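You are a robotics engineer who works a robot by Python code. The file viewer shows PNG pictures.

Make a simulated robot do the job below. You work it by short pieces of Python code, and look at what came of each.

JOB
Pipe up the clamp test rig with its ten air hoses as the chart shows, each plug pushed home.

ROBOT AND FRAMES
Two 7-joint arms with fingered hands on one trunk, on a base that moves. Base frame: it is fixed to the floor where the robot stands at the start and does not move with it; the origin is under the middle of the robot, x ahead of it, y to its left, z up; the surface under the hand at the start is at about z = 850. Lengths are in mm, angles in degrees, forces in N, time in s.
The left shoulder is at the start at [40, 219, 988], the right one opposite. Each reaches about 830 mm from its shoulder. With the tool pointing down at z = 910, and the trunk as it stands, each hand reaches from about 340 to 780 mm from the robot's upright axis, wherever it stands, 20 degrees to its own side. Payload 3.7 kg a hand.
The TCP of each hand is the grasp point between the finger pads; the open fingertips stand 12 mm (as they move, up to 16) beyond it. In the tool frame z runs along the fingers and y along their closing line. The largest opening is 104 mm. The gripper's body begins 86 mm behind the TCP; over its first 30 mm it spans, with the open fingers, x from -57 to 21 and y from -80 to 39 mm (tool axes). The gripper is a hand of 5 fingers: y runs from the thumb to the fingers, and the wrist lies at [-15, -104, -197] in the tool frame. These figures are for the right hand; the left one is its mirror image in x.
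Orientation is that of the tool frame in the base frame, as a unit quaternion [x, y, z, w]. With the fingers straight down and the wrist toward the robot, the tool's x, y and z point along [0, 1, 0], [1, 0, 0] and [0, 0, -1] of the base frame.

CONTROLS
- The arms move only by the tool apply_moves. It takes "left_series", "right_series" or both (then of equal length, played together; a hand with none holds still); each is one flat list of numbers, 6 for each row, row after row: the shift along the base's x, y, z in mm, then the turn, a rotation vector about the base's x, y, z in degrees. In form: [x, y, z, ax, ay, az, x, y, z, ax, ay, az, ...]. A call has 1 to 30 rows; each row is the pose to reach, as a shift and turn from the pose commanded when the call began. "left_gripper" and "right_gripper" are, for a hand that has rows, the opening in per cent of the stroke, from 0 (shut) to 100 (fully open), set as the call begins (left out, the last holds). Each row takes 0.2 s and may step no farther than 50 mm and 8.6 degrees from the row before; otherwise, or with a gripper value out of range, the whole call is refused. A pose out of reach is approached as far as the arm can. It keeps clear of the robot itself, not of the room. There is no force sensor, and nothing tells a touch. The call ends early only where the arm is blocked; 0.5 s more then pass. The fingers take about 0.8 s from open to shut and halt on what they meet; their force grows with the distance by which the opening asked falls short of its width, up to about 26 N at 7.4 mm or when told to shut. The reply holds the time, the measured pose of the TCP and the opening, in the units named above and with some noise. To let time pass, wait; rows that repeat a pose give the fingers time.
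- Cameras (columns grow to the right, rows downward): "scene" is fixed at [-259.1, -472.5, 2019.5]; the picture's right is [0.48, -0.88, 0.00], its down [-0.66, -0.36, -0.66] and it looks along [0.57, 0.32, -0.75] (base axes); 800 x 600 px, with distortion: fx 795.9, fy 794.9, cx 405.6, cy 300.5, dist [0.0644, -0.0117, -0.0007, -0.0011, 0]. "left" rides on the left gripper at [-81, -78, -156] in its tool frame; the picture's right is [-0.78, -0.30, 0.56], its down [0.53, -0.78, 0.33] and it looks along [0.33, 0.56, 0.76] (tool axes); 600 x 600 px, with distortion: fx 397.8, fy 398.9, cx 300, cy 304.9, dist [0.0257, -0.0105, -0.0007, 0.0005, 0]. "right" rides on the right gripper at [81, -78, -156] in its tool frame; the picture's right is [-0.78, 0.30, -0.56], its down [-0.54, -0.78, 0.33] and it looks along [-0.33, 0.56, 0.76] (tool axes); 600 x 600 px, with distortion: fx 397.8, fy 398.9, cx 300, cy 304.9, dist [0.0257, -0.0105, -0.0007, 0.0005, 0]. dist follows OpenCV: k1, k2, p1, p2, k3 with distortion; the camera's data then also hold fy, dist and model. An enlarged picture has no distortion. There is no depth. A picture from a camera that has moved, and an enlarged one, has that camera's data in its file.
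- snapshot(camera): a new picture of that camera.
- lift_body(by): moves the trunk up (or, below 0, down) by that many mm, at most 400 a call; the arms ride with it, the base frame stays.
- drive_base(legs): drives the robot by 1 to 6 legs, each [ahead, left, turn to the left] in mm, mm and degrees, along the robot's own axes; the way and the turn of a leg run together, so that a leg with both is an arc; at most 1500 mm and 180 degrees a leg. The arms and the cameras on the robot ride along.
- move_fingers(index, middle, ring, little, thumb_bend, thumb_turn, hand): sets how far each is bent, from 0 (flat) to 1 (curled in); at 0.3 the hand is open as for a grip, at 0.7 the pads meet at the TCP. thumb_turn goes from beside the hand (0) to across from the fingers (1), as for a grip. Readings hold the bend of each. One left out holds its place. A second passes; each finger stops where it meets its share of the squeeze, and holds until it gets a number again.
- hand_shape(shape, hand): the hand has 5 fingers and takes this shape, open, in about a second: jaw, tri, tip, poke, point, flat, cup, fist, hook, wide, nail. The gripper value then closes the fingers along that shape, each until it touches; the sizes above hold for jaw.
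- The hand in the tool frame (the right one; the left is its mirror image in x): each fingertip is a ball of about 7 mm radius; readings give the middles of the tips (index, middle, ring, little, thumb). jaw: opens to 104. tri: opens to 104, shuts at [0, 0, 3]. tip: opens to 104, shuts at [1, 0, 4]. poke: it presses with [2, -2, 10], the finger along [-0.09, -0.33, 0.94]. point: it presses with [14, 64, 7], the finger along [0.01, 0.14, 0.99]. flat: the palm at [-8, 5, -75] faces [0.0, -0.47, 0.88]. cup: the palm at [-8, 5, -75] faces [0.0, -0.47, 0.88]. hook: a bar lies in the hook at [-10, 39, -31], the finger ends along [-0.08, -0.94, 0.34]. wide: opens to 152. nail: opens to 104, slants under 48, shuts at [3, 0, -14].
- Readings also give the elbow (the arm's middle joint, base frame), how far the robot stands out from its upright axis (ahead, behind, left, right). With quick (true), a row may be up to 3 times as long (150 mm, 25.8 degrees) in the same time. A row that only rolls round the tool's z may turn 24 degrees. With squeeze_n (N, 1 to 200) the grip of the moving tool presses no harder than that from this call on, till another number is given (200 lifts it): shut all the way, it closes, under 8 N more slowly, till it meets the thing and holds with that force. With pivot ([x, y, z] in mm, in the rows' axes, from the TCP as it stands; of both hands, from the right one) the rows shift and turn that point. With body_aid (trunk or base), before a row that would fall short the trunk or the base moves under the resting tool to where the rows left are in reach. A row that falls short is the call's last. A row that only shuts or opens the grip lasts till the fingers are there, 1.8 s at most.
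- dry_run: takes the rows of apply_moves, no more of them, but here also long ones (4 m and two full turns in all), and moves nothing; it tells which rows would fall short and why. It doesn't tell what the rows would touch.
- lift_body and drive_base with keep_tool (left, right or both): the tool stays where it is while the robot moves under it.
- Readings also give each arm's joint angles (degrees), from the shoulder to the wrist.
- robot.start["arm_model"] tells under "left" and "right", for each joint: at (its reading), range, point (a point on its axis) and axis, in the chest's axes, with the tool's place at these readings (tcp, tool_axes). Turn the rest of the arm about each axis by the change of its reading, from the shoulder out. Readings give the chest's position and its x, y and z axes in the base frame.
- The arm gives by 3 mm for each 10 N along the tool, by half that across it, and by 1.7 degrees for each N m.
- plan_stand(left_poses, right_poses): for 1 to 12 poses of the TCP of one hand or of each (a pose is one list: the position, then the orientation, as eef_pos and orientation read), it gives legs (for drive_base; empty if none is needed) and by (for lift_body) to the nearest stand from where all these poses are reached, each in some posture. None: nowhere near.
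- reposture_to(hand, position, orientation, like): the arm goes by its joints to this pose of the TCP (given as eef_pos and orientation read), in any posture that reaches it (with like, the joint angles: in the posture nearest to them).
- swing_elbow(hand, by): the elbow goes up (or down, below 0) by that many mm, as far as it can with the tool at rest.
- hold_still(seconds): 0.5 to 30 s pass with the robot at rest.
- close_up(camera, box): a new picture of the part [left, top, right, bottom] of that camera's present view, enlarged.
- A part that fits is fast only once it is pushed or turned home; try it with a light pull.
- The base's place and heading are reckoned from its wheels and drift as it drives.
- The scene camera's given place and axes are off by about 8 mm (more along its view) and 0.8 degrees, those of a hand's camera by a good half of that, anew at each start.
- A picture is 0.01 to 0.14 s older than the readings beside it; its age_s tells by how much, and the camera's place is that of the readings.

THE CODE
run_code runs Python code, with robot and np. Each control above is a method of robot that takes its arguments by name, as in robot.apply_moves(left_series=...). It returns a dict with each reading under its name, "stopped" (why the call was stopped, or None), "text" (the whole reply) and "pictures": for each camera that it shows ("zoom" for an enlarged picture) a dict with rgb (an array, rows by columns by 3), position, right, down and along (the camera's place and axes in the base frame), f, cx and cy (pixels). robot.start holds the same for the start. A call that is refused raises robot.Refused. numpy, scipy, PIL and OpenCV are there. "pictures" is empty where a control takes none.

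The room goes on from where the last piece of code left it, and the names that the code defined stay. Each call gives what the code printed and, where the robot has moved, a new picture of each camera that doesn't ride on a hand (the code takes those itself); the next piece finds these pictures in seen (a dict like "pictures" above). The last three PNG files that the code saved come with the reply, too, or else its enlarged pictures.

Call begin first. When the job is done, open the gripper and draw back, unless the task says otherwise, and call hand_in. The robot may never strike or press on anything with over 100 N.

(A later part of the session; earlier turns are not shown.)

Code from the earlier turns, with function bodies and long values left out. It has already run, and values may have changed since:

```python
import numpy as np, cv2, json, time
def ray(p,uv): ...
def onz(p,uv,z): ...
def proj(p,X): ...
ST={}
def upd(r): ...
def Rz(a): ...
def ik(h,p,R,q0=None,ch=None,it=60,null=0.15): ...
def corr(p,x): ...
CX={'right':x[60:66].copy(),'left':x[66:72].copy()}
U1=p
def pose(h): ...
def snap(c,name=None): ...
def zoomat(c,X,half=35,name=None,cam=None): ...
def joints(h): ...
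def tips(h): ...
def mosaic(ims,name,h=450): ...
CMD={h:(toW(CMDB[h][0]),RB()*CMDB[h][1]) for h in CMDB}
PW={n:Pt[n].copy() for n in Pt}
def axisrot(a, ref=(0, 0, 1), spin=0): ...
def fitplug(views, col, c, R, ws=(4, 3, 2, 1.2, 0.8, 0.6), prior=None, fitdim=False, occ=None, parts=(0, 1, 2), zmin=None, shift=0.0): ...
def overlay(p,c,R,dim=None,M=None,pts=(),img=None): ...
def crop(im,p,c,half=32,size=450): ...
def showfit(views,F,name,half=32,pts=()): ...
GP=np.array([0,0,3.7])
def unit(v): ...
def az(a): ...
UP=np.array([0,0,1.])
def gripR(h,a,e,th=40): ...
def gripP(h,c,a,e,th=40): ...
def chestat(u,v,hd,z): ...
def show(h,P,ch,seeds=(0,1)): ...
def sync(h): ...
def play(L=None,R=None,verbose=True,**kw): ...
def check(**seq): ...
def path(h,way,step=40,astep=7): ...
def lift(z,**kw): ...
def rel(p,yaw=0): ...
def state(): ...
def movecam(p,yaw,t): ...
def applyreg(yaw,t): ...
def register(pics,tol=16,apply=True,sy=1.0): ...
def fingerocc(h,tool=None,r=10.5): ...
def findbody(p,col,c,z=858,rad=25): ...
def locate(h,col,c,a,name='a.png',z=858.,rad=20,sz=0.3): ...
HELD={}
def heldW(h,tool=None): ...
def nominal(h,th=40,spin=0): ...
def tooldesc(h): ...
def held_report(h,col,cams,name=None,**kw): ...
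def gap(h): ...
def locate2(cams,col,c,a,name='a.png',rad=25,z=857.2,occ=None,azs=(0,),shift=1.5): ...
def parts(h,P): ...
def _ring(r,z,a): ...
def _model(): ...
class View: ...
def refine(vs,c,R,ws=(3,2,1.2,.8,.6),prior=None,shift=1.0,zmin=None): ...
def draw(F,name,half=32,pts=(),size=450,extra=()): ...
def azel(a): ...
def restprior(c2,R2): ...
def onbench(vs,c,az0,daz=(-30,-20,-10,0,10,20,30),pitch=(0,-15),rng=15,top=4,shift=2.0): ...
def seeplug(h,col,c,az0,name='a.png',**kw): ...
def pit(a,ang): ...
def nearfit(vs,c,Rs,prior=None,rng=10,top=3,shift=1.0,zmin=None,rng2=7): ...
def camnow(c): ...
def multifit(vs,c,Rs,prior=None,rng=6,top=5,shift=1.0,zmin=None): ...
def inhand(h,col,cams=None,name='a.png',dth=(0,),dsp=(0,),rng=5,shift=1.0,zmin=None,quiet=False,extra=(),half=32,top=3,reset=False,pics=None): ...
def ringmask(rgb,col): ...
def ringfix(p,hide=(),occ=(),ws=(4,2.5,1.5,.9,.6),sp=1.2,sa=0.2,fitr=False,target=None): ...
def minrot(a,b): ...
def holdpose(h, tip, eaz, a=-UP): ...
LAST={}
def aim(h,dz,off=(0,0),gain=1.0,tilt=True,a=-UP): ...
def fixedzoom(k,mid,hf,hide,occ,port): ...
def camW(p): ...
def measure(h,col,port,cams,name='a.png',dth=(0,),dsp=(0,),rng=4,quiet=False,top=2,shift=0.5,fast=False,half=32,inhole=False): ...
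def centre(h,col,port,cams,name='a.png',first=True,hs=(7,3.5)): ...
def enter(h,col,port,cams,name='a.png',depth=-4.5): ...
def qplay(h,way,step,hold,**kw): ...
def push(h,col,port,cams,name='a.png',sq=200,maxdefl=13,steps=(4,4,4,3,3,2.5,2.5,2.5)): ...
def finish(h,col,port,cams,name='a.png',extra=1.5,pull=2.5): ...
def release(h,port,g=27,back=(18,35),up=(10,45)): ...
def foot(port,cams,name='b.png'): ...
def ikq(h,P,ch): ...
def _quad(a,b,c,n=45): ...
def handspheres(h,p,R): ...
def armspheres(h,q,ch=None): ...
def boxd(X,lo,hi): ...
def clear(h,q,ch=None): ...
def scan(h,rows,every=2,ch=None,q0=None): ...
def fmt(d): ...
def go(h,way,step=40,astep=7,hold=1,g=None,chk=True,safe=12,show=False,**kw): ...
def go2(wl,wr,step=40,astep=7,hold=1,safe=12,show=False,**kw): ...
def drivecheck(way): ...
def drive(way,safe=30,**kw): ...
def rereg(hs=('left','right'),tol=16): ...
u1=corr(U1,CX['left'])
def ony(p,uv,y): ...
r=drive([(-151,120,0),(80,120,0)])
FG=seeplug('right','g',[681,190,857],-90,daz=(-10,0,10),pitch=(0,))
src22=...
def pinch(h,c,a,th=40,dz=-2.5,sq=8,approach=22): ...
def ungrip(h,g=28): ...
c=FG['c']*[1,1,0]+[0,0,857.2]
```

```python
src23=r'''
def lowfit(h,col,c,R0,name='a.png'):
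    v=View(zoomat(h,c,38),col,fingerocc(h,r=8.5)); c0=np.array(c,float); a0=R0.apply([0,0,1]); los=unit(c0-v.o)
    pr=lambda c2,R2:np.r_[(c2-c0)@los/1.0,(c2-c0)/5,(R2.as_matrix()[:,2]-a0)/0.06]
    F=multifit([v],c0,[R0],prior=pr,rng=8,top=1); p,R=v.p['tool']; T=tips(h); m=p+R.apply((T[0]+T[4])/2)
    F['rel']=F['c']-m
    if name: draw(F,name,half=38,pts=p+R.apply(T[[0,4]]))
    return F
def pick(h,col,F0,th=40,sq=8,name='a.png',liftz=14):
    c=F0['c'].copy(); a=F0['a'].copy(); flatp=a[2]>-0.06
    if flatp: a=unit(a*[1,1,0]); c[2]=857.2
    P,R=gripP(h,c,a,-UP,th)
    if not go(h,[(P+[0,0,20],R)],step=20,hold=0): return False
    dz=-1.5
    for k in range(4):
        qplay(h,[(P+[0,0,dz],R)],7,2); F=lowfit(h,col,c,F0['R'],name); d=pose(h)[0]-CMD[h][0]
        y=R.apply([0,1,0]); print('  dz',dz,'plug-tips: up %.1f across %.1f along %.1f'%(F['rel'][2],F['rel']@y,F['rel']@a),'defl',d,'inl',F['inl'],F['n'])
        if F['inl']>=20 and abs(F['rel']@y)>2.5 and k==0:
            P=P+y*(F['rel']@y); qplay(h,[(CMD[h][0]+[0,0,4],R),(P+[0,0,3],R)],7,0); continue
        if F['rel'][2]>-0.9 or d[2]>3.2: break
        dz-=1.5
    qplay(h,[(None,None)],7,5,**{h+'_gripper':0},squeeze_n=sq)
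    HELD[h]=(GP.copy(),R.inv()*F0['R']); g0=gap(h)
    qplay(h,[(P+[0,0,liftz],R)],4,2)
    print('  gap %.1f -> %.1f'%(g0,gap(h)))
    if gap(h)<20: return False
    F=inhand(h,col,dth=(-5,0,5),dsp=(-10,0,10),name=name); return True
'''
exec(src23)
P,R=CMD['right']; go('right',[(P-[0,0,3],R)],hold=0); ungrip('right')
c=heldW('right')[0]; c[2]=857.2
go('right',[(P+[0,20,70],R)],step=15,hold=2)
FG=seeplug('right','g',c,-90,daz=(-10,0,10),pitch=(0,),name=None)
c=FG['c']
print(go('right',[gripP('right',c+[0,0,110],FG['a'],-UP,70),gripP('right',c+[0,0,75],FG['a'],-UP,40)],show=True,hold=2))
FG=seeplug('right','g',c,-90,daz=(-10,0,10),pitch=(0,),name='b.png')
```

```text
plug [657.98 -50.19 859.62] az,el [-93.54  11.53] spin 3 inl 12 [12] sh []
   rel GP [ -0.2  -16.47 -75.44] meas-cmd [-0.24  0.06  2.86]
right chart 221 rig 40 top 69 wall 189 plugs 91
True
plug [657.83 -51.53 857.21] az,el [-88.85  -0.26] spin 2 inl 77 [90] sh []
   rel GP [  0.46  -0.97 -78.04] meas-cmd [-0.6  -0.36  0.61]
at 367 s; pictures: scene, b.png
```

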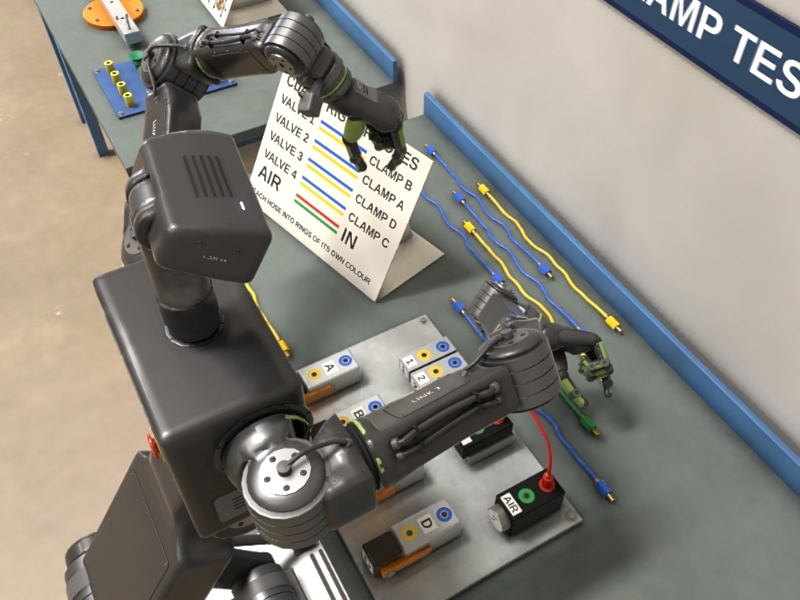

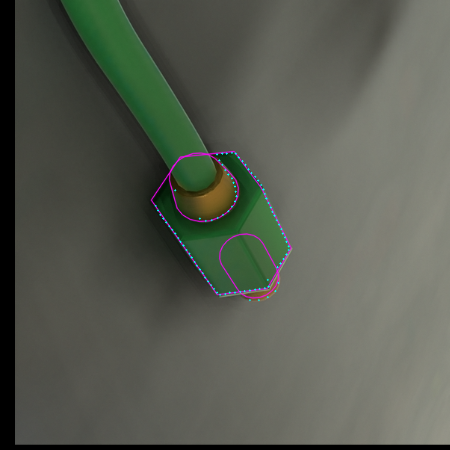

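```python
print(pick('right','g',FG,th=39))
Sn=snap('scene'); X=onz(Sn,(491,301),857.2); print(X)
FLg=onbench([View(zoomat('scene',X,40),'g')],X,90,daz=(-20,-10,0,10,20)); draw(FLg,'b.png')
```

```text
dz -1.5 plug-tips: up -0.9 across 1.4 along 1.0 defl [-1.17  2.1   2.57] inl 52 [65]
  gap 25.9 -> 27.6
372 right c [ 1.61 -0.74  5.36] th 39.1 side 0.2 spin -15 off e 1.7 al 0.4 gap 27.6 | tilt [  1.51 -57.28] inl 27 [30] sh []
True
[669.22 264.03 857.2 ]
plug [666.53 255.79 857.58] az,el [86.26 -0.59] spin -5 inl 94 [117] sh []
at 373 s; pictures: scene, a.png, b.png
```

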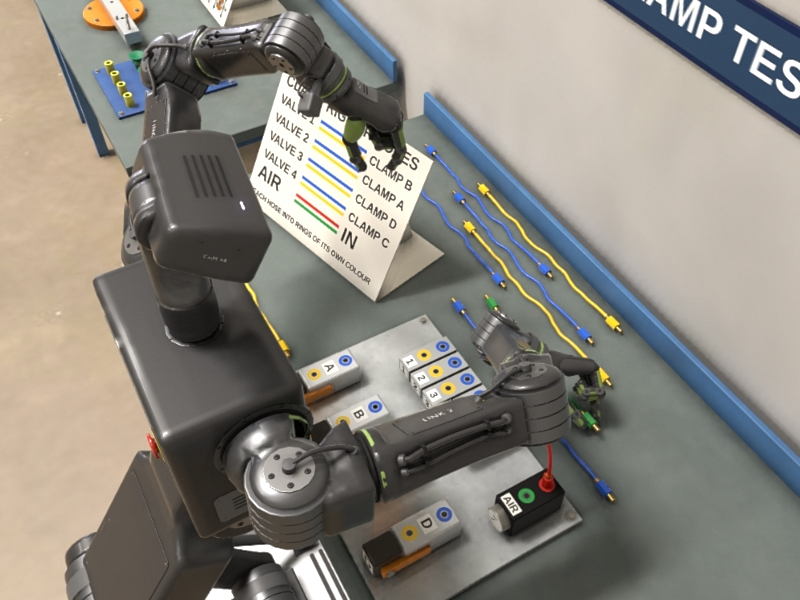

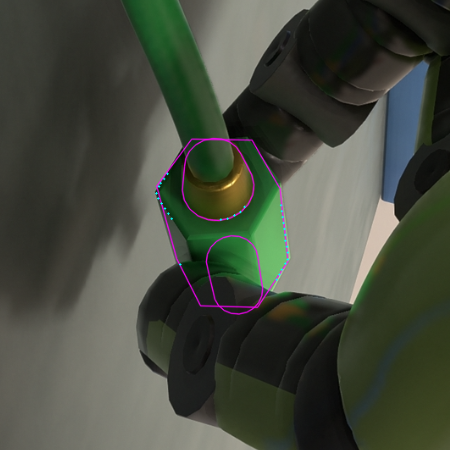

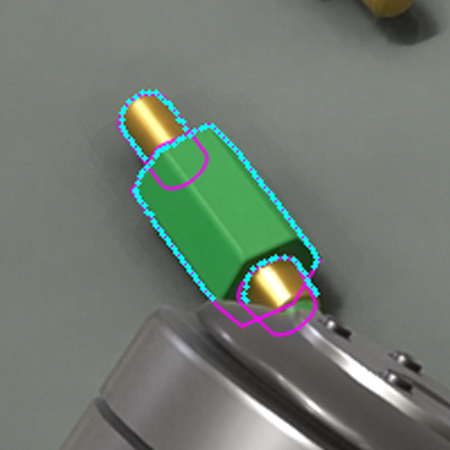

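```python
def handgap():
    Xl,rl=armspheres('left',joints('left')); Xr,rr=armspheres('right',joints('right'))
    return (np.linalg.norm(Xl[:,None]-Xr[None],axis=2)-rl[:,None]-rr[None]).min()
def pairgap(PL,PR):
    ql=ik('left',*PL,it=25,null=0.03)[0]; qr=ik('right',*PR,it=25,null=0.03)[0]
    Xl,rl=armspheres('left',ql); Xr,rr=armspheres('right',qr)
    return (np.linalg.norm(Xl[:,None]-Xr[None],axis=2)-rl[:,None]-rr[None]).min()
qplay('right',[(None,None)],3,1,right_gripper=0,squeeze_n=13)
PR=gripP('right',[655,-72,878],*pit(az(-90),62),39)
PL=gripP('left',[666,230,857+75],az(88),-UP,40)
print(pairgap(PL,PR),pairgap((PL[0]-[0,0,75],PL[1]),PR))
print(go('left',[gripP('left',[600,280,1200],az(88),-UP,80)],g=28,show=True))
print(go('right',[PR],step=12,astep=7,show=True))
print(go('left',[gripP('left',[666,240,1030],az(88),-UP,55),PL],show=True,hold=2))
X=onz(snap('scene'),(491,301),857.2)
FLg=seeplug('left','g',[666,228,857],88,rng=25)
snap('left','b.png'); print(gap('right'),handgap())
```

```text
35.71995032960575 50.60868296132867
left chart 156 rig 271 top 305 wall 250 plugs 366
True
right chart 246 rig 23 top 49 wall 193 plugs 50
True
left chart 141 rig 55 top 104 wall 185 plugs 53
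True
plug [667.74 218.69 857.47] az,el [89.56  0.74] spin -1 inl 95 [104] sh []
   rel GP [ -0.5  -10.27 -78.26] meas-cmd [ 2.21 -1.05  3.72]
24.830022150614365 35.510848031753014
at 381 s; pictures: scene, a.png, b.png
```

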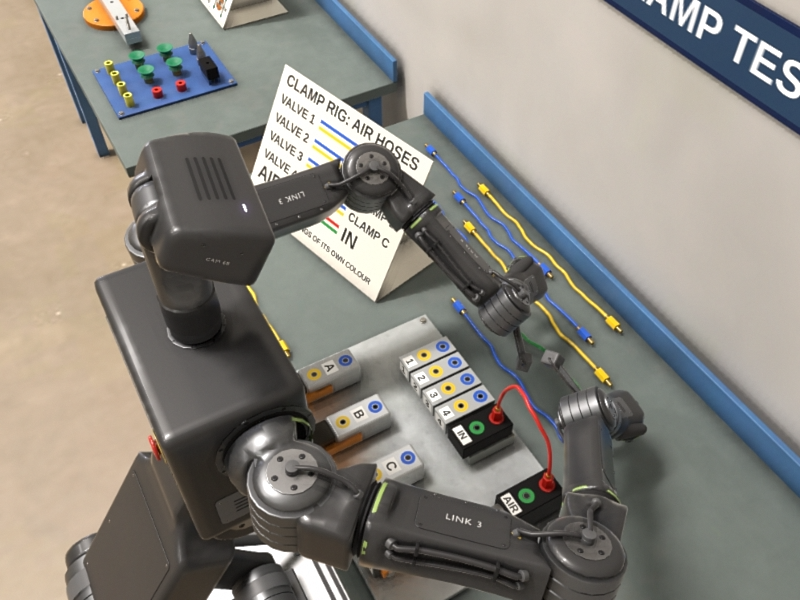

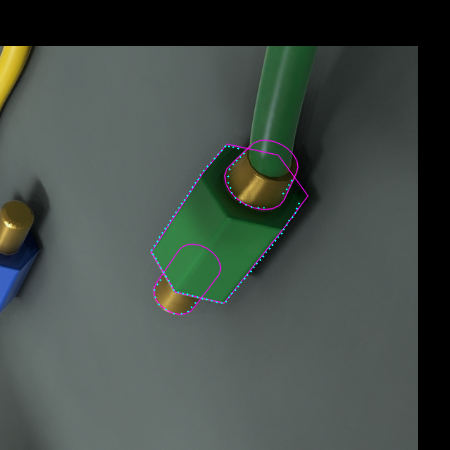

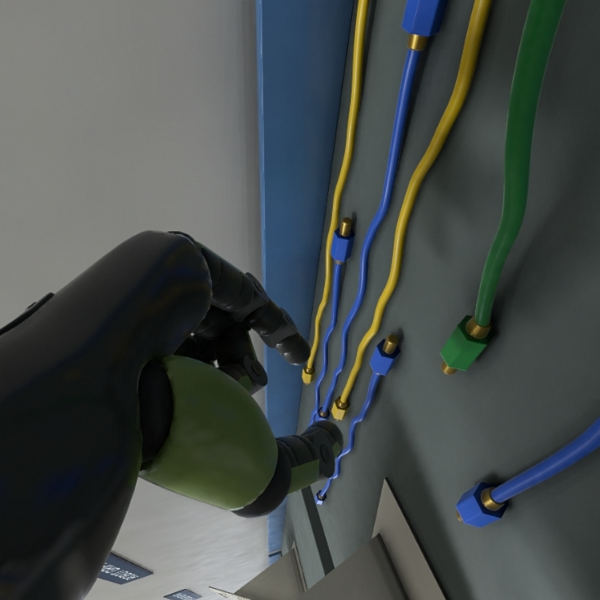

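```python
src24=r'''
def pick(h,col,F0,th=40,sq=8,name='a.png',liftz=14,mid=True):
    c=F0['c'].copy(); a=F0['a'].copy(); flatp=a[2]>-0.06; R0=F0['R']
    if flatp: a=unit(a*[1,1,0]); c[2]=857.2
    P,R=gripP(h,c,a,-UP,th)
    if not go(h,[(P+[0,0,22],R)],step=20,hold=3): return False
    F=lowfit(h,col,c,R0,None); bias=(pose(h)[0]+F['vs'][0].p['tool'][0])/2-CMD[h][0]
    y=R.apply([0,1,0]); print('  bias',bias,'moved',F['c']-c,azel(F['a']),'inl',F['inl'],F['n'])
    if F['inl']>=35 and np.linalg.norm(F['c']-c)>3.5:
        draw(F,name); print('  plug moved'); LAST[h]=F; return False
    P=P-bias; dz=-1.5; mv=0
    for k in range(5):
        qplay(h,[(P+[0,0,dz],R)],7,2); F=lowfit(h,col,c,R0,name); d=(pose(h)[0]+F['vs'][0].p['tool'][0])/2-CMD[h][0]-bias
        print('  dz',dz,'plug-tips: up %.1f across %.1f along %.1f'%(F['rel'][2],F['rel']@y,F['rel']@a),'defl',d,'inl',F['inl'],F['n'])
        if F['inl']>=20 and abs(F['rel']@y)>2.5 and mv==0:
            mv=1; P=P+y*(F['rel']@y); qplay(h,[(CMD[h][0]+[0,0,4],R),(P+[0,0,3],R)],7,0); continue
        if F['rel'][2]>-0.7 or d[2]>2.8: break
        dz-=1.5
    qplay(h,[(None,None)],7,5,**{h+'_gripper':0},squeeze_n=sq)
    HELD[h]=(GP.copy(),R.inv()*R0); g0=gap(h)
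    qplay(h,[(P+[0,0,liftz],R)],4,2)
    print('  gap %.1f -> %.1f'%(g0,gap(h)))
    if gap(h)<20: return False
    F=inhand(h,col,dth=(-5,0,5),dsp=(-10,0,10),name=name); return True
'''
exec(src24)
print(pick('left','g',FLg,th=39))
snap('left','b.png'); print(gap('right'),handgap())
```

```text
bias [0.67 0.21 1.85] moved [-1.78  0.86 -0.35] [89.39  0.48] inl 66 [72]
  dz -1.5 plug-tips: up -0.6 across 1.1 along 0.6 defl [ 0.32 -0.23  1.43] inl 37 [45]
  gap 26.6 -> 27.6
388 left c [-0.92 -0.33  5.18] th 36.8 side -1.8 spin 28 off e 2.2 al 1.4 gap 27.6 | tilt [-0.84 57.26] inl 27 [36] sh []
True
24.830022150614365 31.504348556216556
at 388 s; pictures: scene, a.png, b.png
```

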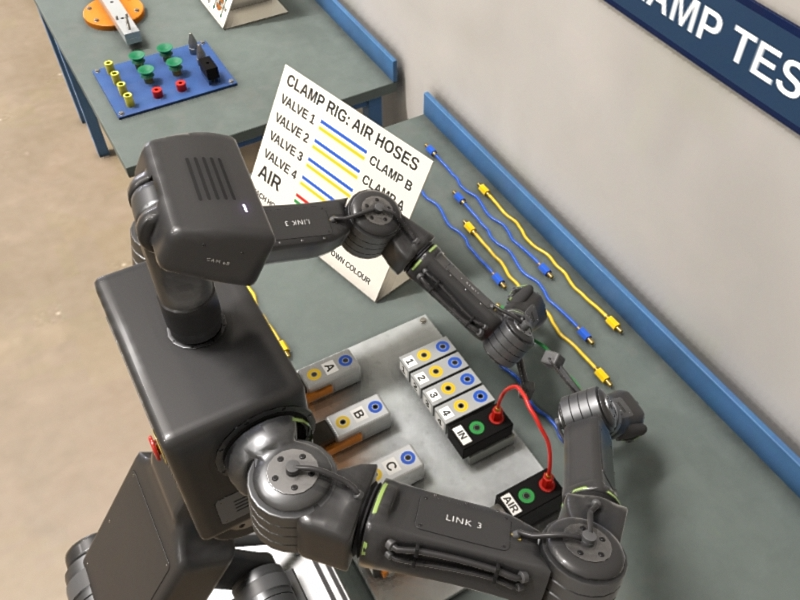

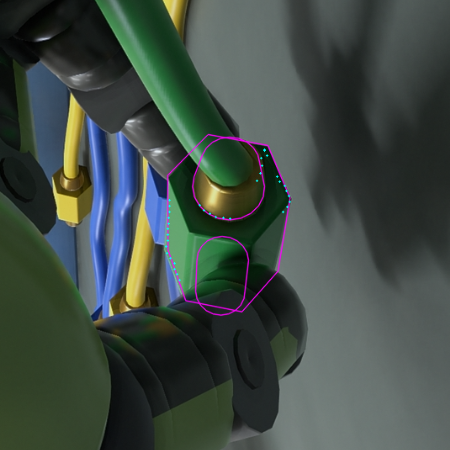

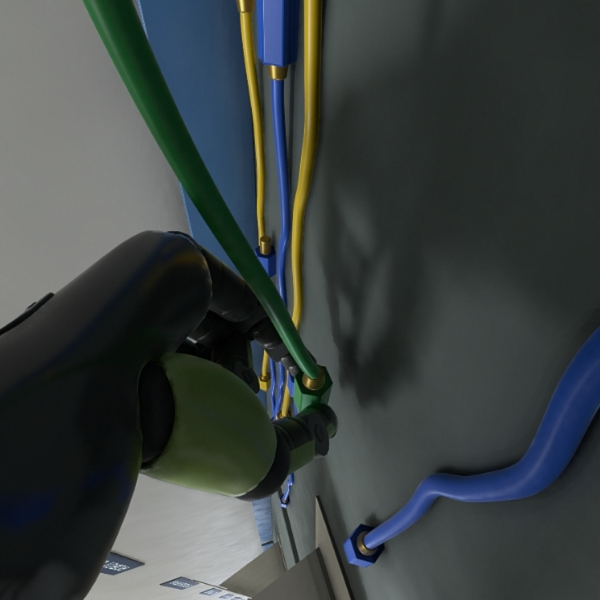

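```python
qplay('left',[(None,None)],3,8,left_gripper=0,squeeze_n=14)
print(proj(camnow('right'),heldW('left')[0]))
F=inhand('left','g',['left','scene'],dth=(-4,0,4),dsp=(-10,0,10),name='a.png',shift=2.0)
upd(robot.hold_still(seconds=3))
F=inhand('left','g',['left','scene'],dth=(-4,0,4),dsp=(-10,0,10),name='b.png',shift=2.0)
F=inhand('right','g',['right'],dth=(0,6,12,18,24),dsp=(-10,0,10),name='c.png')
```

```text
[-360.89   35.93]
390 left c [-1.75 -1.01  4.3 ] th 37.0 side -4.3 spin 27 off e 1.7 al 0.1 gap 26.9 | tilt [-3.4  57.17] inl 30 [34, 7] sh [ 1.84 -5.15]
393 left c [-1.77 -1.76  3.44] th 38.1 side -3.0 spin -28 off e 1.7 al -1.1 gap 27.9 | tilt [-2.14 57.25] inl 36 [41, 9] sh [ 2.18 -6.17]
393 right c [ 0.92 -1.93  4.96] th 58.2 side -2.0 spin -15 off e 1.3 al -0.1 gap 24.8 | tilt [ -2.03 -42.05] inl 36 [40] sh []
at 393 s; pictures: scene, a.png, b.png, c.png
```

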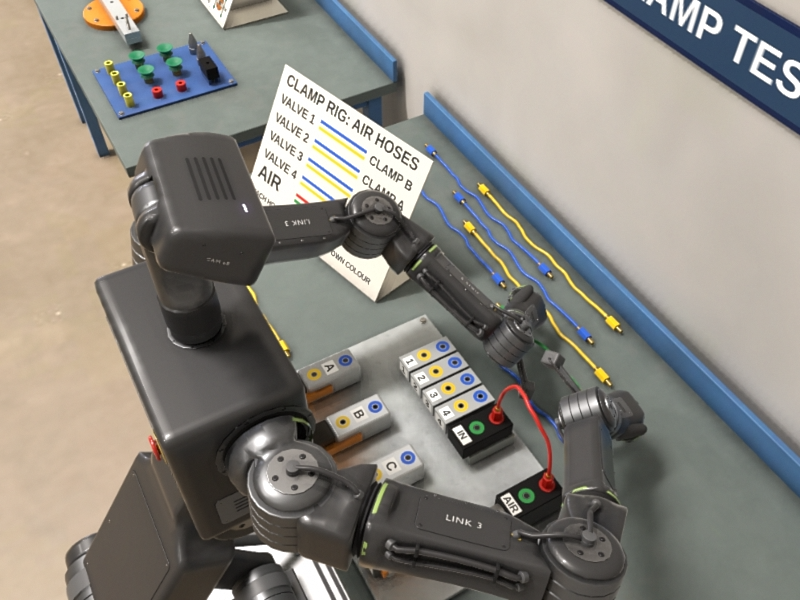

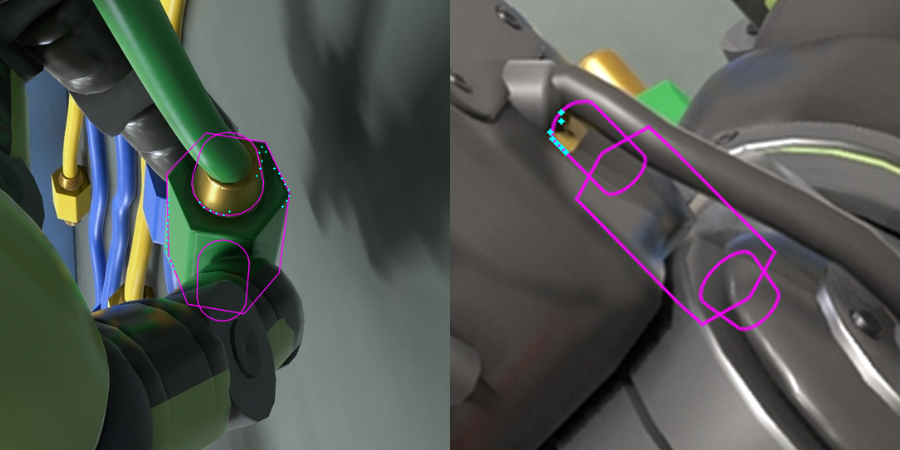

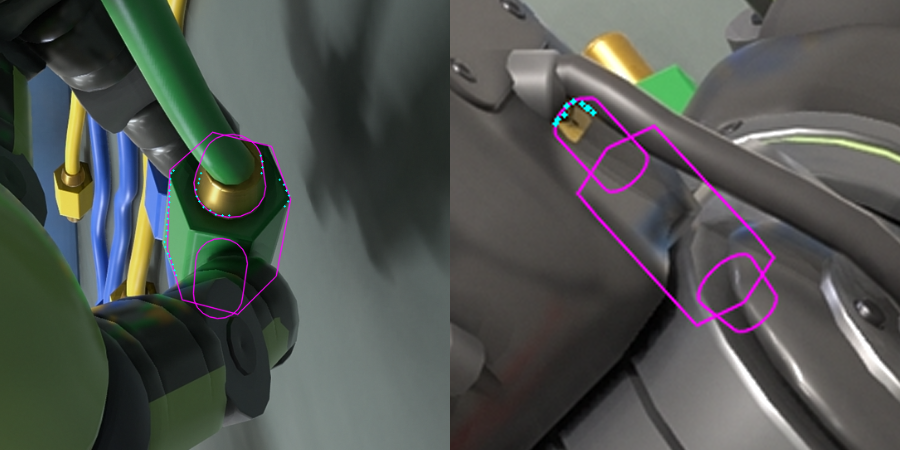

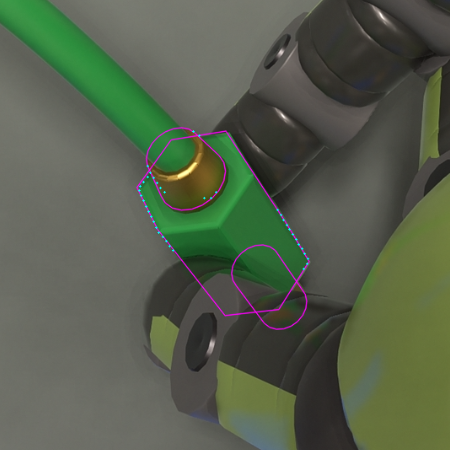

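```python
wl=[gripP('left',[664,205,925],*pit(az(89),30),38),gripP('left',[658,160,990],*pit(az(90),65),38),gripP('left',[650,105,1060],-UP,az(-90),38)]
wr=[gripP('right',[654,-60,925],*pit(az(-90),68),39),gripP('right',[652,-40,975],*pit(az(-90),75),39),gripP('right',[650,-20,1020],*pit(az(-90),80),39)]
print([round(pairgap(a,b)) for a,b in zip(wl,wr)])
print(go2(wl,wr,step=15,astep=6,hold=2,show=True))
print(gap('left'),gap('right'))
F1=inhand('right','g',['right','left'],dth=(-10,-5,0,5),dsp=(-10,0,10),name='a.png',shift=2)
F2=inhand('left','g',['left','right'],dth=(-10,-5,0,5,10),dsp=(-15,0,15),name='b.png',shift=2)
mosaic([snap('left'),snap('right')],'c.png',600)
```

```text
[66, 104, 119]
left chart 115 rig 35 top 56 wall 184 plugs 44
right chart 405 rig 77 top 81 wall 195 plugs 77
True
26.841199675126298 24.830022150614365
397 right c [ 1.11 -1.78  4.1 ] th 47.6 side -1.6 spin -13 off e 0.8 al -0.6 gap 24.8 | tilt [ -1.56 -18.28] inl 80 [31, 50] sh [-0.69  0.47]
397 left c [0.27 0.4  4.2 ] th 37.1 side -0.5 spin 25 off e 0.7 al 0.7 gap 26.8 | tilt [-0.64 -1.07] inl 78 [26, 65] sh [-1.03 -0.74]
at 400 s; pictures: scene, a.png, b.png, c.png
```

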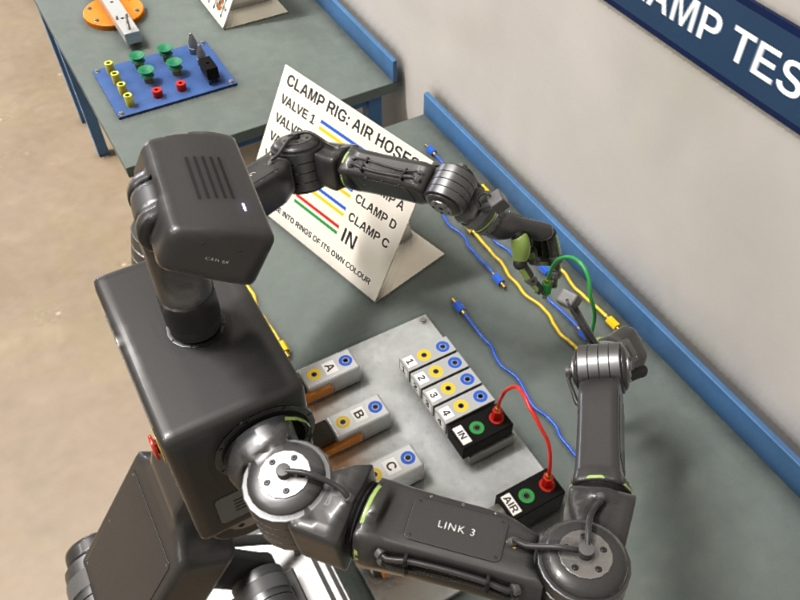

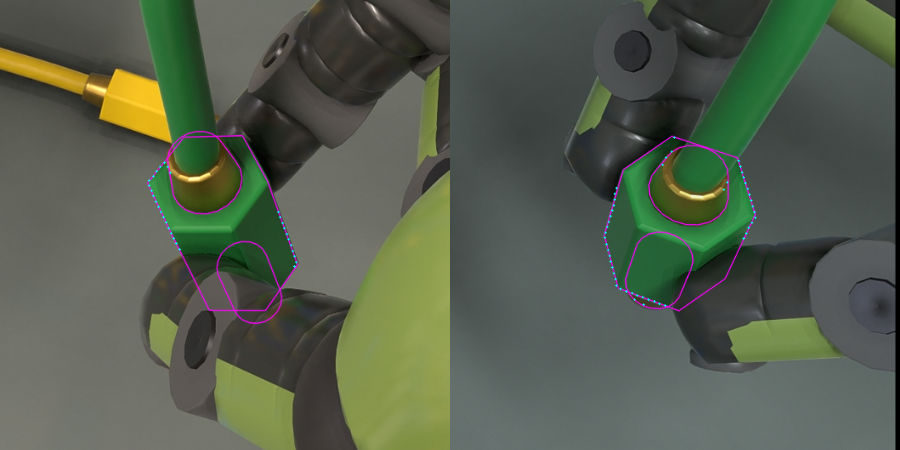

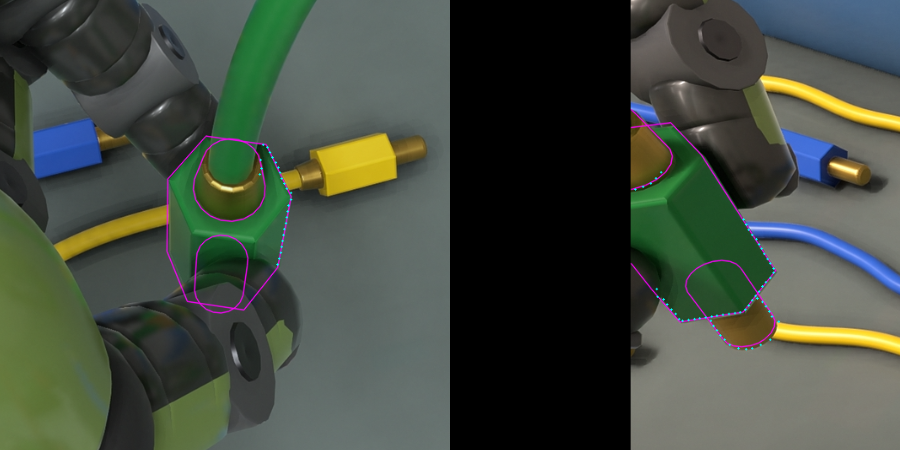

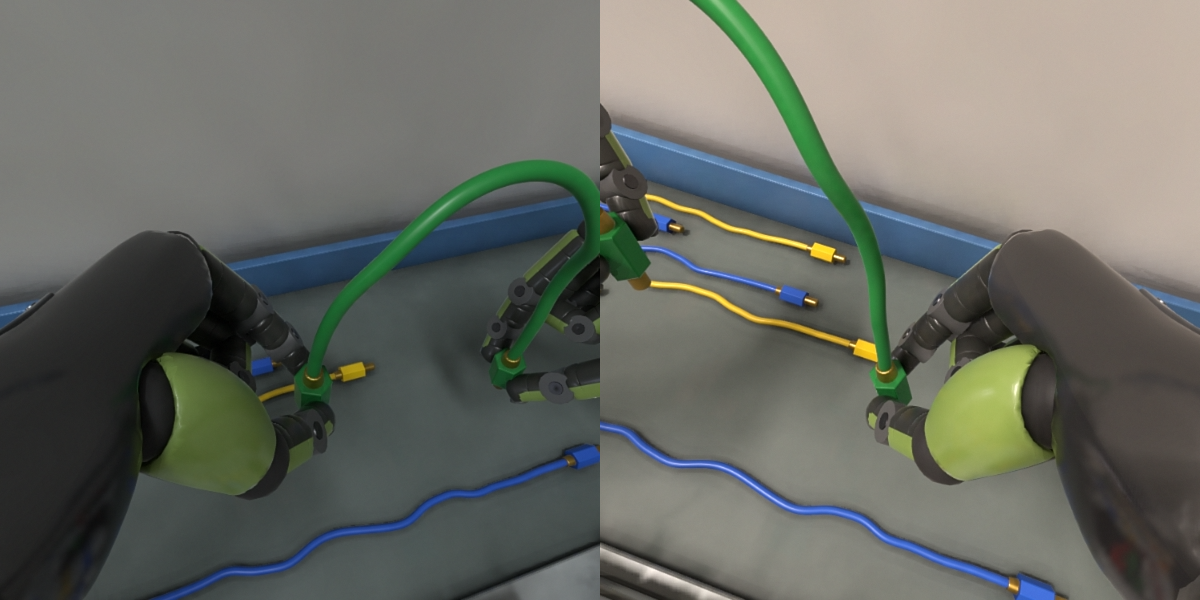

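```python
print(go2([holdpose('left',[620,105,1090],-85)],[holdpose('right',[620,-25,1080],85)],step=20))
r=drive([(-110,114,0),(-110,-50,0)])
rereg(); print(gap('left'),gap('right'))
print(go2([holdpose('left',PW['Ig']+[-30,0,130],-68),holdpose('left',PW['Ig']+[-8,0,45],-68)],[holdpose('right',PW['Sg']+[-30,0,130],68),holdpose('right',PW['Sg']+[-8,0,45],68)],step=20,hold=2,show=True))
F2=measure('left','g','Ig',['left','right'],dth=(-8,-4,0,4,8),dsp=(-10,0,10),name='a.png',top=3)
F1=measure('right','g','Sg',['right','left'],dth=(-8,-4,0,4,8),dsp=(-10,0,10),name='b.png',top=3)
mosaic([snap('left'),snap('right')],'c.png',600)
```

```text
True
drive chart 126 rig 183 top 255 wall 231 plugs 154
stand [-107.83  -50.68   -0.21]
reg [['Sg'], ['Cb', '1y', '2y', '3y', '3b', '4y', '4b', 'Ig']] [ 0.02 -0.28 -0.44] res 0.68
26.841199675126298 24.830022150614365
left chart 301 rig 66 top 154 wall 406 plugs 41
right chart 511 rig 64 top 139 wall 233 plugs 39
True
412 l Ig tip [-9.57 -2.03 44.75] tilt [-2.  -1.6] | c [-1.05  0.21  5.34] th 36.5 side -3.1 spin 21 gap 26.5 inl 45 [15, 50] sh [-0.  -0.1] rg [(99, 0), (415, 90)] defl [-1.2  0.3 -0.2]
412 r Sg tip [-3.61  1.52 44.29] tilt [1.9 6. ] | c [ 0.73 -1.35  3.3 ] th 41.4 side -2.0 spin -7 gap 24.8 inl 54 [43, 42] sh [-0.2 -0.3] rg [(200, 0), (199, 82)] defl [ 3.5 -0.1 -1.1]
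at 412 s; pictures: scene, a.png, b.png, c.png
```

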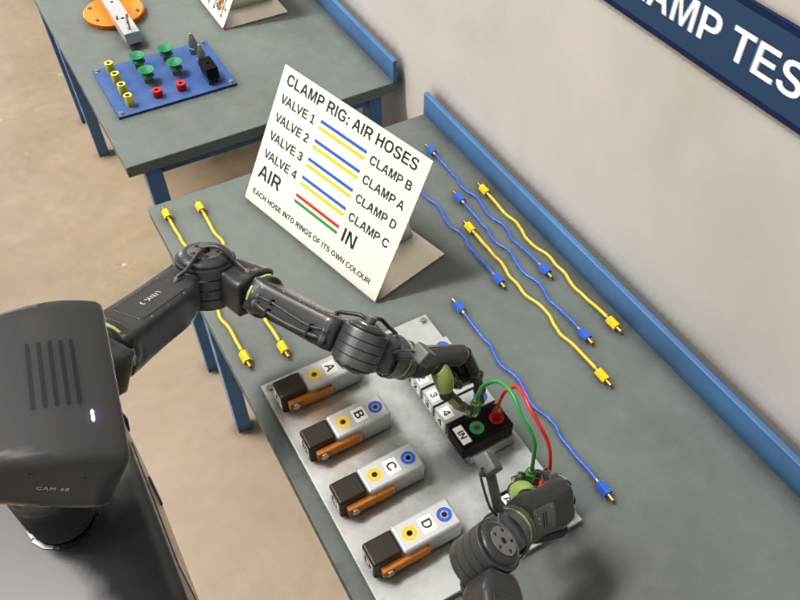

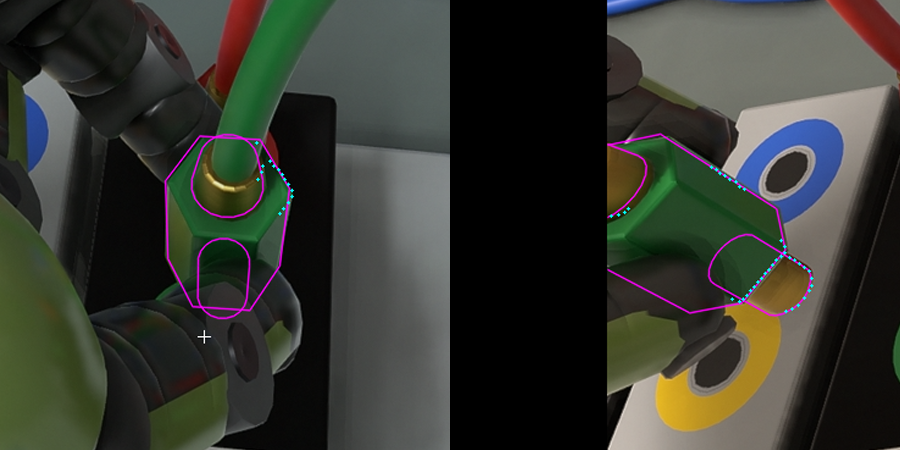

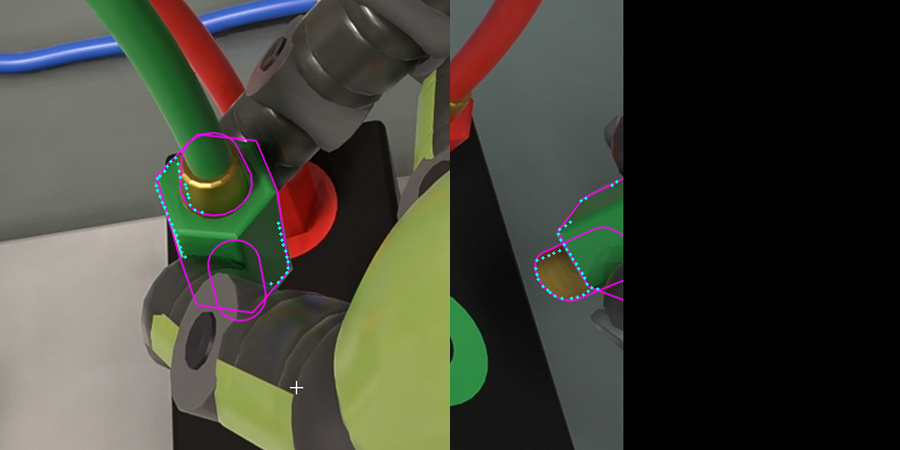

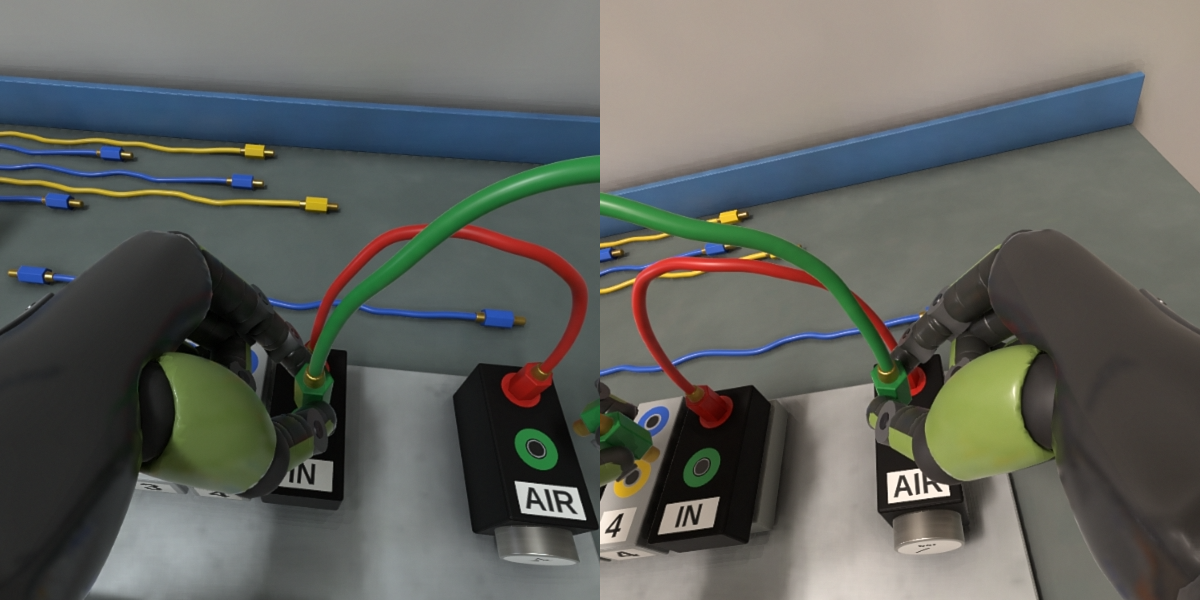

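```python
src25=r'''
def plugmask(rgb,col,brass=True):
    hsv=cv2.cvtColor(cv2.GaussianBlur(np.asarray(rgb).astype(np.uint8),(0,0),1.0),cv2.COLOR_RGB2HSV).astype(int); H,S_,V_=hsv[...,0],hsv[...,1],hsv[...,2]
    if col=='b': m=(H>102)&(H<124)&(S_>80)&(V_>32)
    if col=='y': m=(H>17)&(H<32)&(S_>105)&(V_>45)
    if col=='r': m=((H<8)|(H>170))&(S_>100)&(V_>35)
    if col=='g': m=(H>54)&(H<80)&(S_>72)&(V_>20)
    br=(H>11)&(H<(31 if col!='g' else 36))&(((S_>100)&(V_>35))|((V_>225)&(S_>25)))
    return m,br
'''
exec(src25)
go('right',[holdpose('right',PW['Sg']+[-15,0,50],90)],step=15,hold=1)
cams=['left','right']
measure('left','g','Ig',cams,dth=(-5,0,5),dsp=(-10,0,10),name=None,top=3)
print(centre('left','g','Ig',cams,first=False,hs=(18,6,3.2)))
```

```text
413 l Ig tip [-8.78 -2.06 44.  ] tilt [-1.9 -1.5] | c [-0.71  0.62  5.87] th 36.5 side -2.9 spin 16 gap 26.5 inl 74 [30, 69] sh [-0.   0.1] rg [(96, 0), (572, 90)] defl [-0.9  0.2 -0.3]
415 l Ig tip [ 0.63 -0.78 18.45] tilt [ 0.3 -1. ] | c [-0.57  1.    5.93] th 35.3 side -2.8 spin 20 gap 26.5 inl 82 [46, 65] sh [ 0.2 -0.2] rg [(102, 1), (369, 81)] defl [-0.7 -0.4  0.3]
416 l Ig tip [ 0.76 -0.07  6.33] tilt [ 1.1 -0.7] | c [-1.    0.86  5.56] th 34.3 side -2.2 spin 19 gap 26.5 inl 67 [45, 50] sh [-0.  -0.5] rg [(89, 0), (278, 62)] defl [-0.3  0.   0. ]
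417 l Ig tip [-0.35  0.11  2.44] tilt [-0.1 -0.6] | c [-1.3   0.8   5.29] th 33.8 side -2.4 spin 20 gap 26.5 inl 63 [40, 46] sh [-0.1 -0.6] rg [(86, 4), (240, 45)] defl [-0.5  0.6 -1.1]
True
at 417 s; pictures: scene, a.png
```

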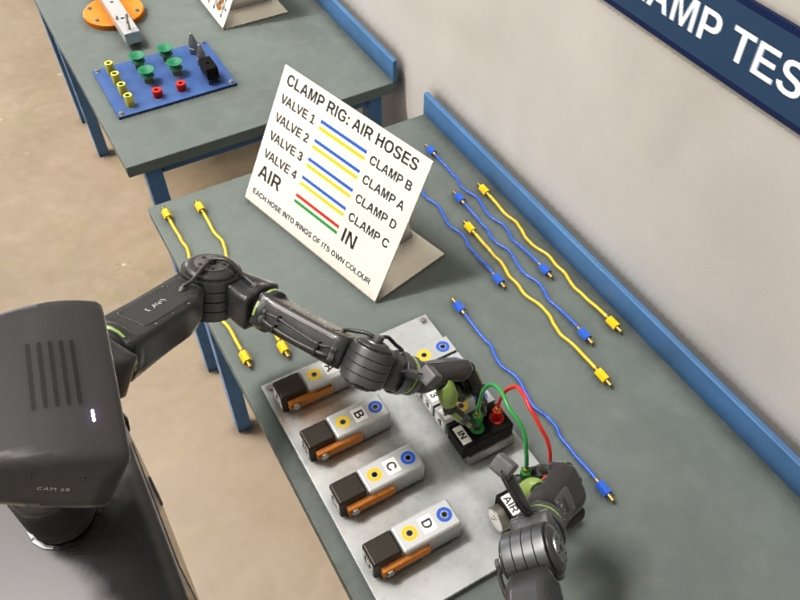

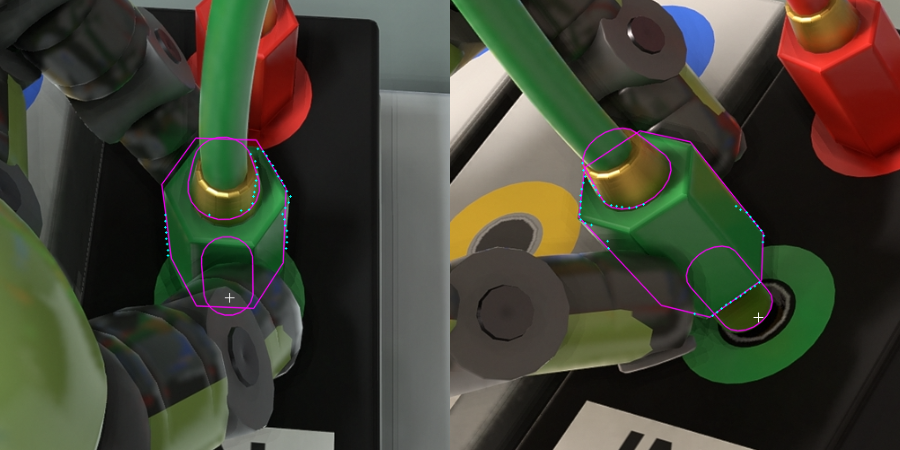

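```python
def seat(h,col,port,cams,views=None):
    ok=enter(h,col,port,cams); print('entered',ok)
    if ok: ok=push(h,col,port,cams); print('pushed',ok)
    if ok: ok=finish(h,col,port,cams); print('home',ok)
    foot(port,views or [k for k in cams if k!=h]+['scene']); return ok
ok=seat('left','g','Ig',cams)
```

```text
418 l Ig tip [ 0.16 -1.02 -2.31] tilt [ 0.2 -1.8] | c [-1.71  0.47  5.49] th 32.7 side -2.5 spin 19 gap 25.1 inl 62 [34, 51] sh [ 0.1 -0.5] rg [(81, 3), (215, 31)] defl [-0.4  0.6  1. ]
entered True
420 l Ig tip [ 0.07 -0.03 -3.55] tilt [2.  0.5] | c [-1.97  0.47  4.73] th 34.1 side -0.0 spin 15 gap 22.2 inl 52 [23, 42] sh [-0.3 -0. ] rg [(84, 0), (196, 19)] defl [-1.   0.6  3. ]
421 l Ig tip [ 0.02  0.1  -6.09] tilt [0.1 2.6] | c [-2.08  0.48  4.05] th 37.0 side -1.1 spin 17 gap 23.0 inl 58 [26, 45] sh [-0.4 -0.1] rg [(94, 0), (184, 18)] defl [-0.5  0.2  3.8]
422 l Ig tip [-0.05  0.16 -6.84] tilt [-0.8  2.6] | c [-2.7   0.47  3.31] th 37.4 side -2.1 spin 17 gap 23.0 inl 52 [26, 47] sh [-0.4 -0. ] rg [(94, 0), (181, 19)] defl [0.2 0.3 6.1]
423 l Ig tip [-0.08  0.14 -7.44] tilt [-1.2  2. ] | c [-3.03  0.37  3.15] th 37.3 side -2.7 spin 14 gap 22.4 inl 42 [22, 30] sh [-0.6 -0.3] rg [(96, 4), (198, 19)] defl [0.8 0.5 8.2]
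424 l Ig tip [ -0.06   0.24 -11.31] tilt [-0.5  1.6] | c [-3.11  0.62  3.13] th 36.6 side -2.2 spin 12 gap 23.8 inl 49 [21, 35] sh [-0.5  0.2] rg [(116, 6), (193, 14)] defl [0.9 0.7 7.2]
pushed True
425 l Ig tip [ -0.     0.23 -11.49] tilt [-0.1  1.6] | c [-3.1   0.6   3.01] th 36.5 side -2.1 spin 13 gap 22.8 inl 52 [19, 40] sh [-0.3  0.2] rg [(113, 7), (190, 14)] defl [0.8 0.6 8.4]
427 l Ig tip [  0.39   0.05 -10.43] tilt [2.6 0.4] | c [-1.58  0.66  4.08] th 33.9 side 0.7 spin 17 gap 23.8 inl 24 [19, 23] sh [-0.3 -0.5] rg [(108, 13), (188, 10)] defl [-1.2  0.2 -1.5]
   depth pressed -11.49 pulled -10.43
home False
at 427 s; pictures: scene, a.png, b.png
```

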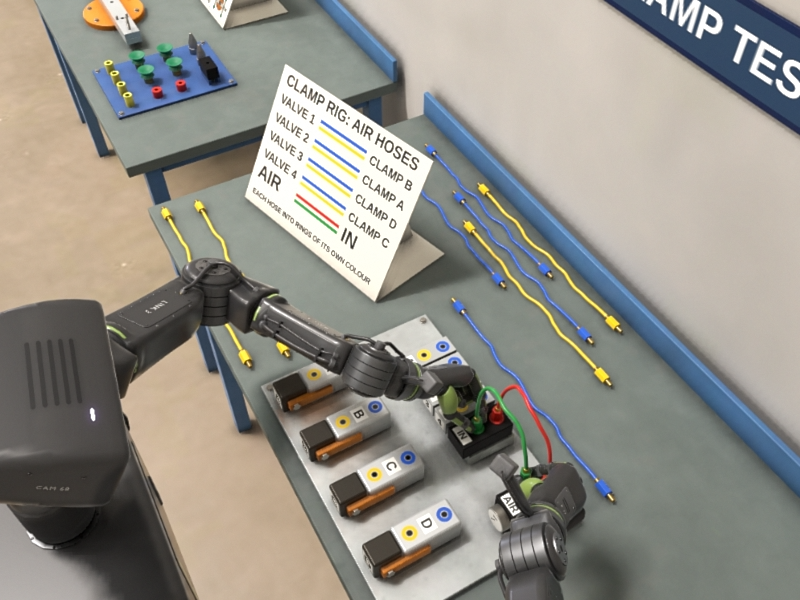

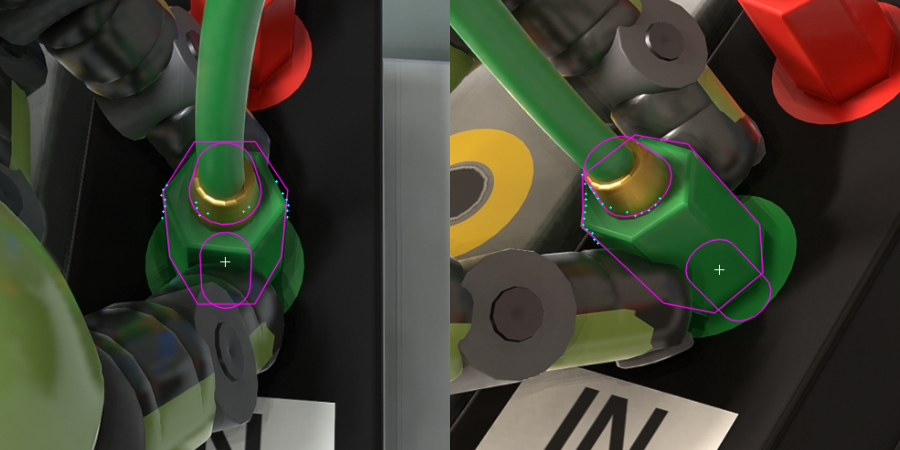

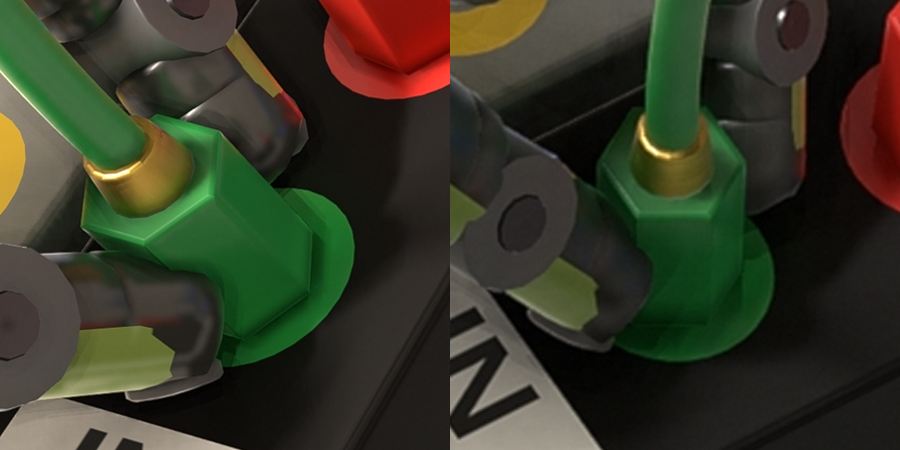

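```python
release('left','Ig',g=24)
go('left',[(CMD['left'][0]+[0,10,10],Rz(-35)*CMD['left'][1])],hold=1)
go('right',[holdpose('right',PW['Sg']+[-5,0,35],68)],step=15,hold=2)
cams=['right','left']
measure('right','g','Sg',cams,dth=(-5,0,5),dsp=(-10,0,10),name=None,top=3)
print(centre('right','g','Sg',cams,first=False,hs=(14,6,3.2)))
foot('Ig',['left','right','scene'])
```

```text
434 r Sg tip [-2.48 -0.75 34.36] tilt [-2.2 -3.7] | c [ 0.3  -1.23  4.08] th 45.3 side -2.6 spin -13 gap 24.5 inl 95 [44, 76] sh [ 0.1 -0.7] rg [(116, 0), (390, 86)] defl [3.3 0.8 0.2]
436 r Sg tip [-2.01  0.78 13.66] tilt [0.5 0.3] | c [ 0.35 -1.05  4.12] th 44.8 side -2.1 spin -13 gap 24.5 inl 94 [38, 66] sh [ 0.  -0.4] rg [(117, 0), (391, 74)] defl [ 0.8  1.4 -0. ]
436 r Sg tip [ 0.55 -0.43  6.6 ] tilt [0.4 0.1] | c [ 0.31 -1.05  4.06] th 44.5 side -2.1 spin -13 gap 24.2 inl 81 [40, 51] sh [ 0.1 -0.5] rg [(103, 0), (372, 66)] defl [1.2 1.  0.6]
437 r Sg tip [ 0.69 -0.2   3.84] tilt [0.6 0.8] | c [ 0.29 -0.86  4.28] th 43.7 side -1.6 spin -13 gap 24.2 inl 79 [37, 49] sh [ 0.1 -0.7] rg [(101, 0), (361, 58)] defl [1.5 0.4 1.4]
438 r Sg tip [0.23 0.23 2.36] tilt [-0.2  0.6] | c [ 0.37 -1.15  3.88] th 44.3 side -2.3 spin -12 gap 24.2 inl 71 [37, 40] sh [-0.1 -0.5] rg [(94, 0), (355, 48)] defl [2.4 0.8 0.2]
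True
at 439 s; pictures: scene, a.png, b.png
```

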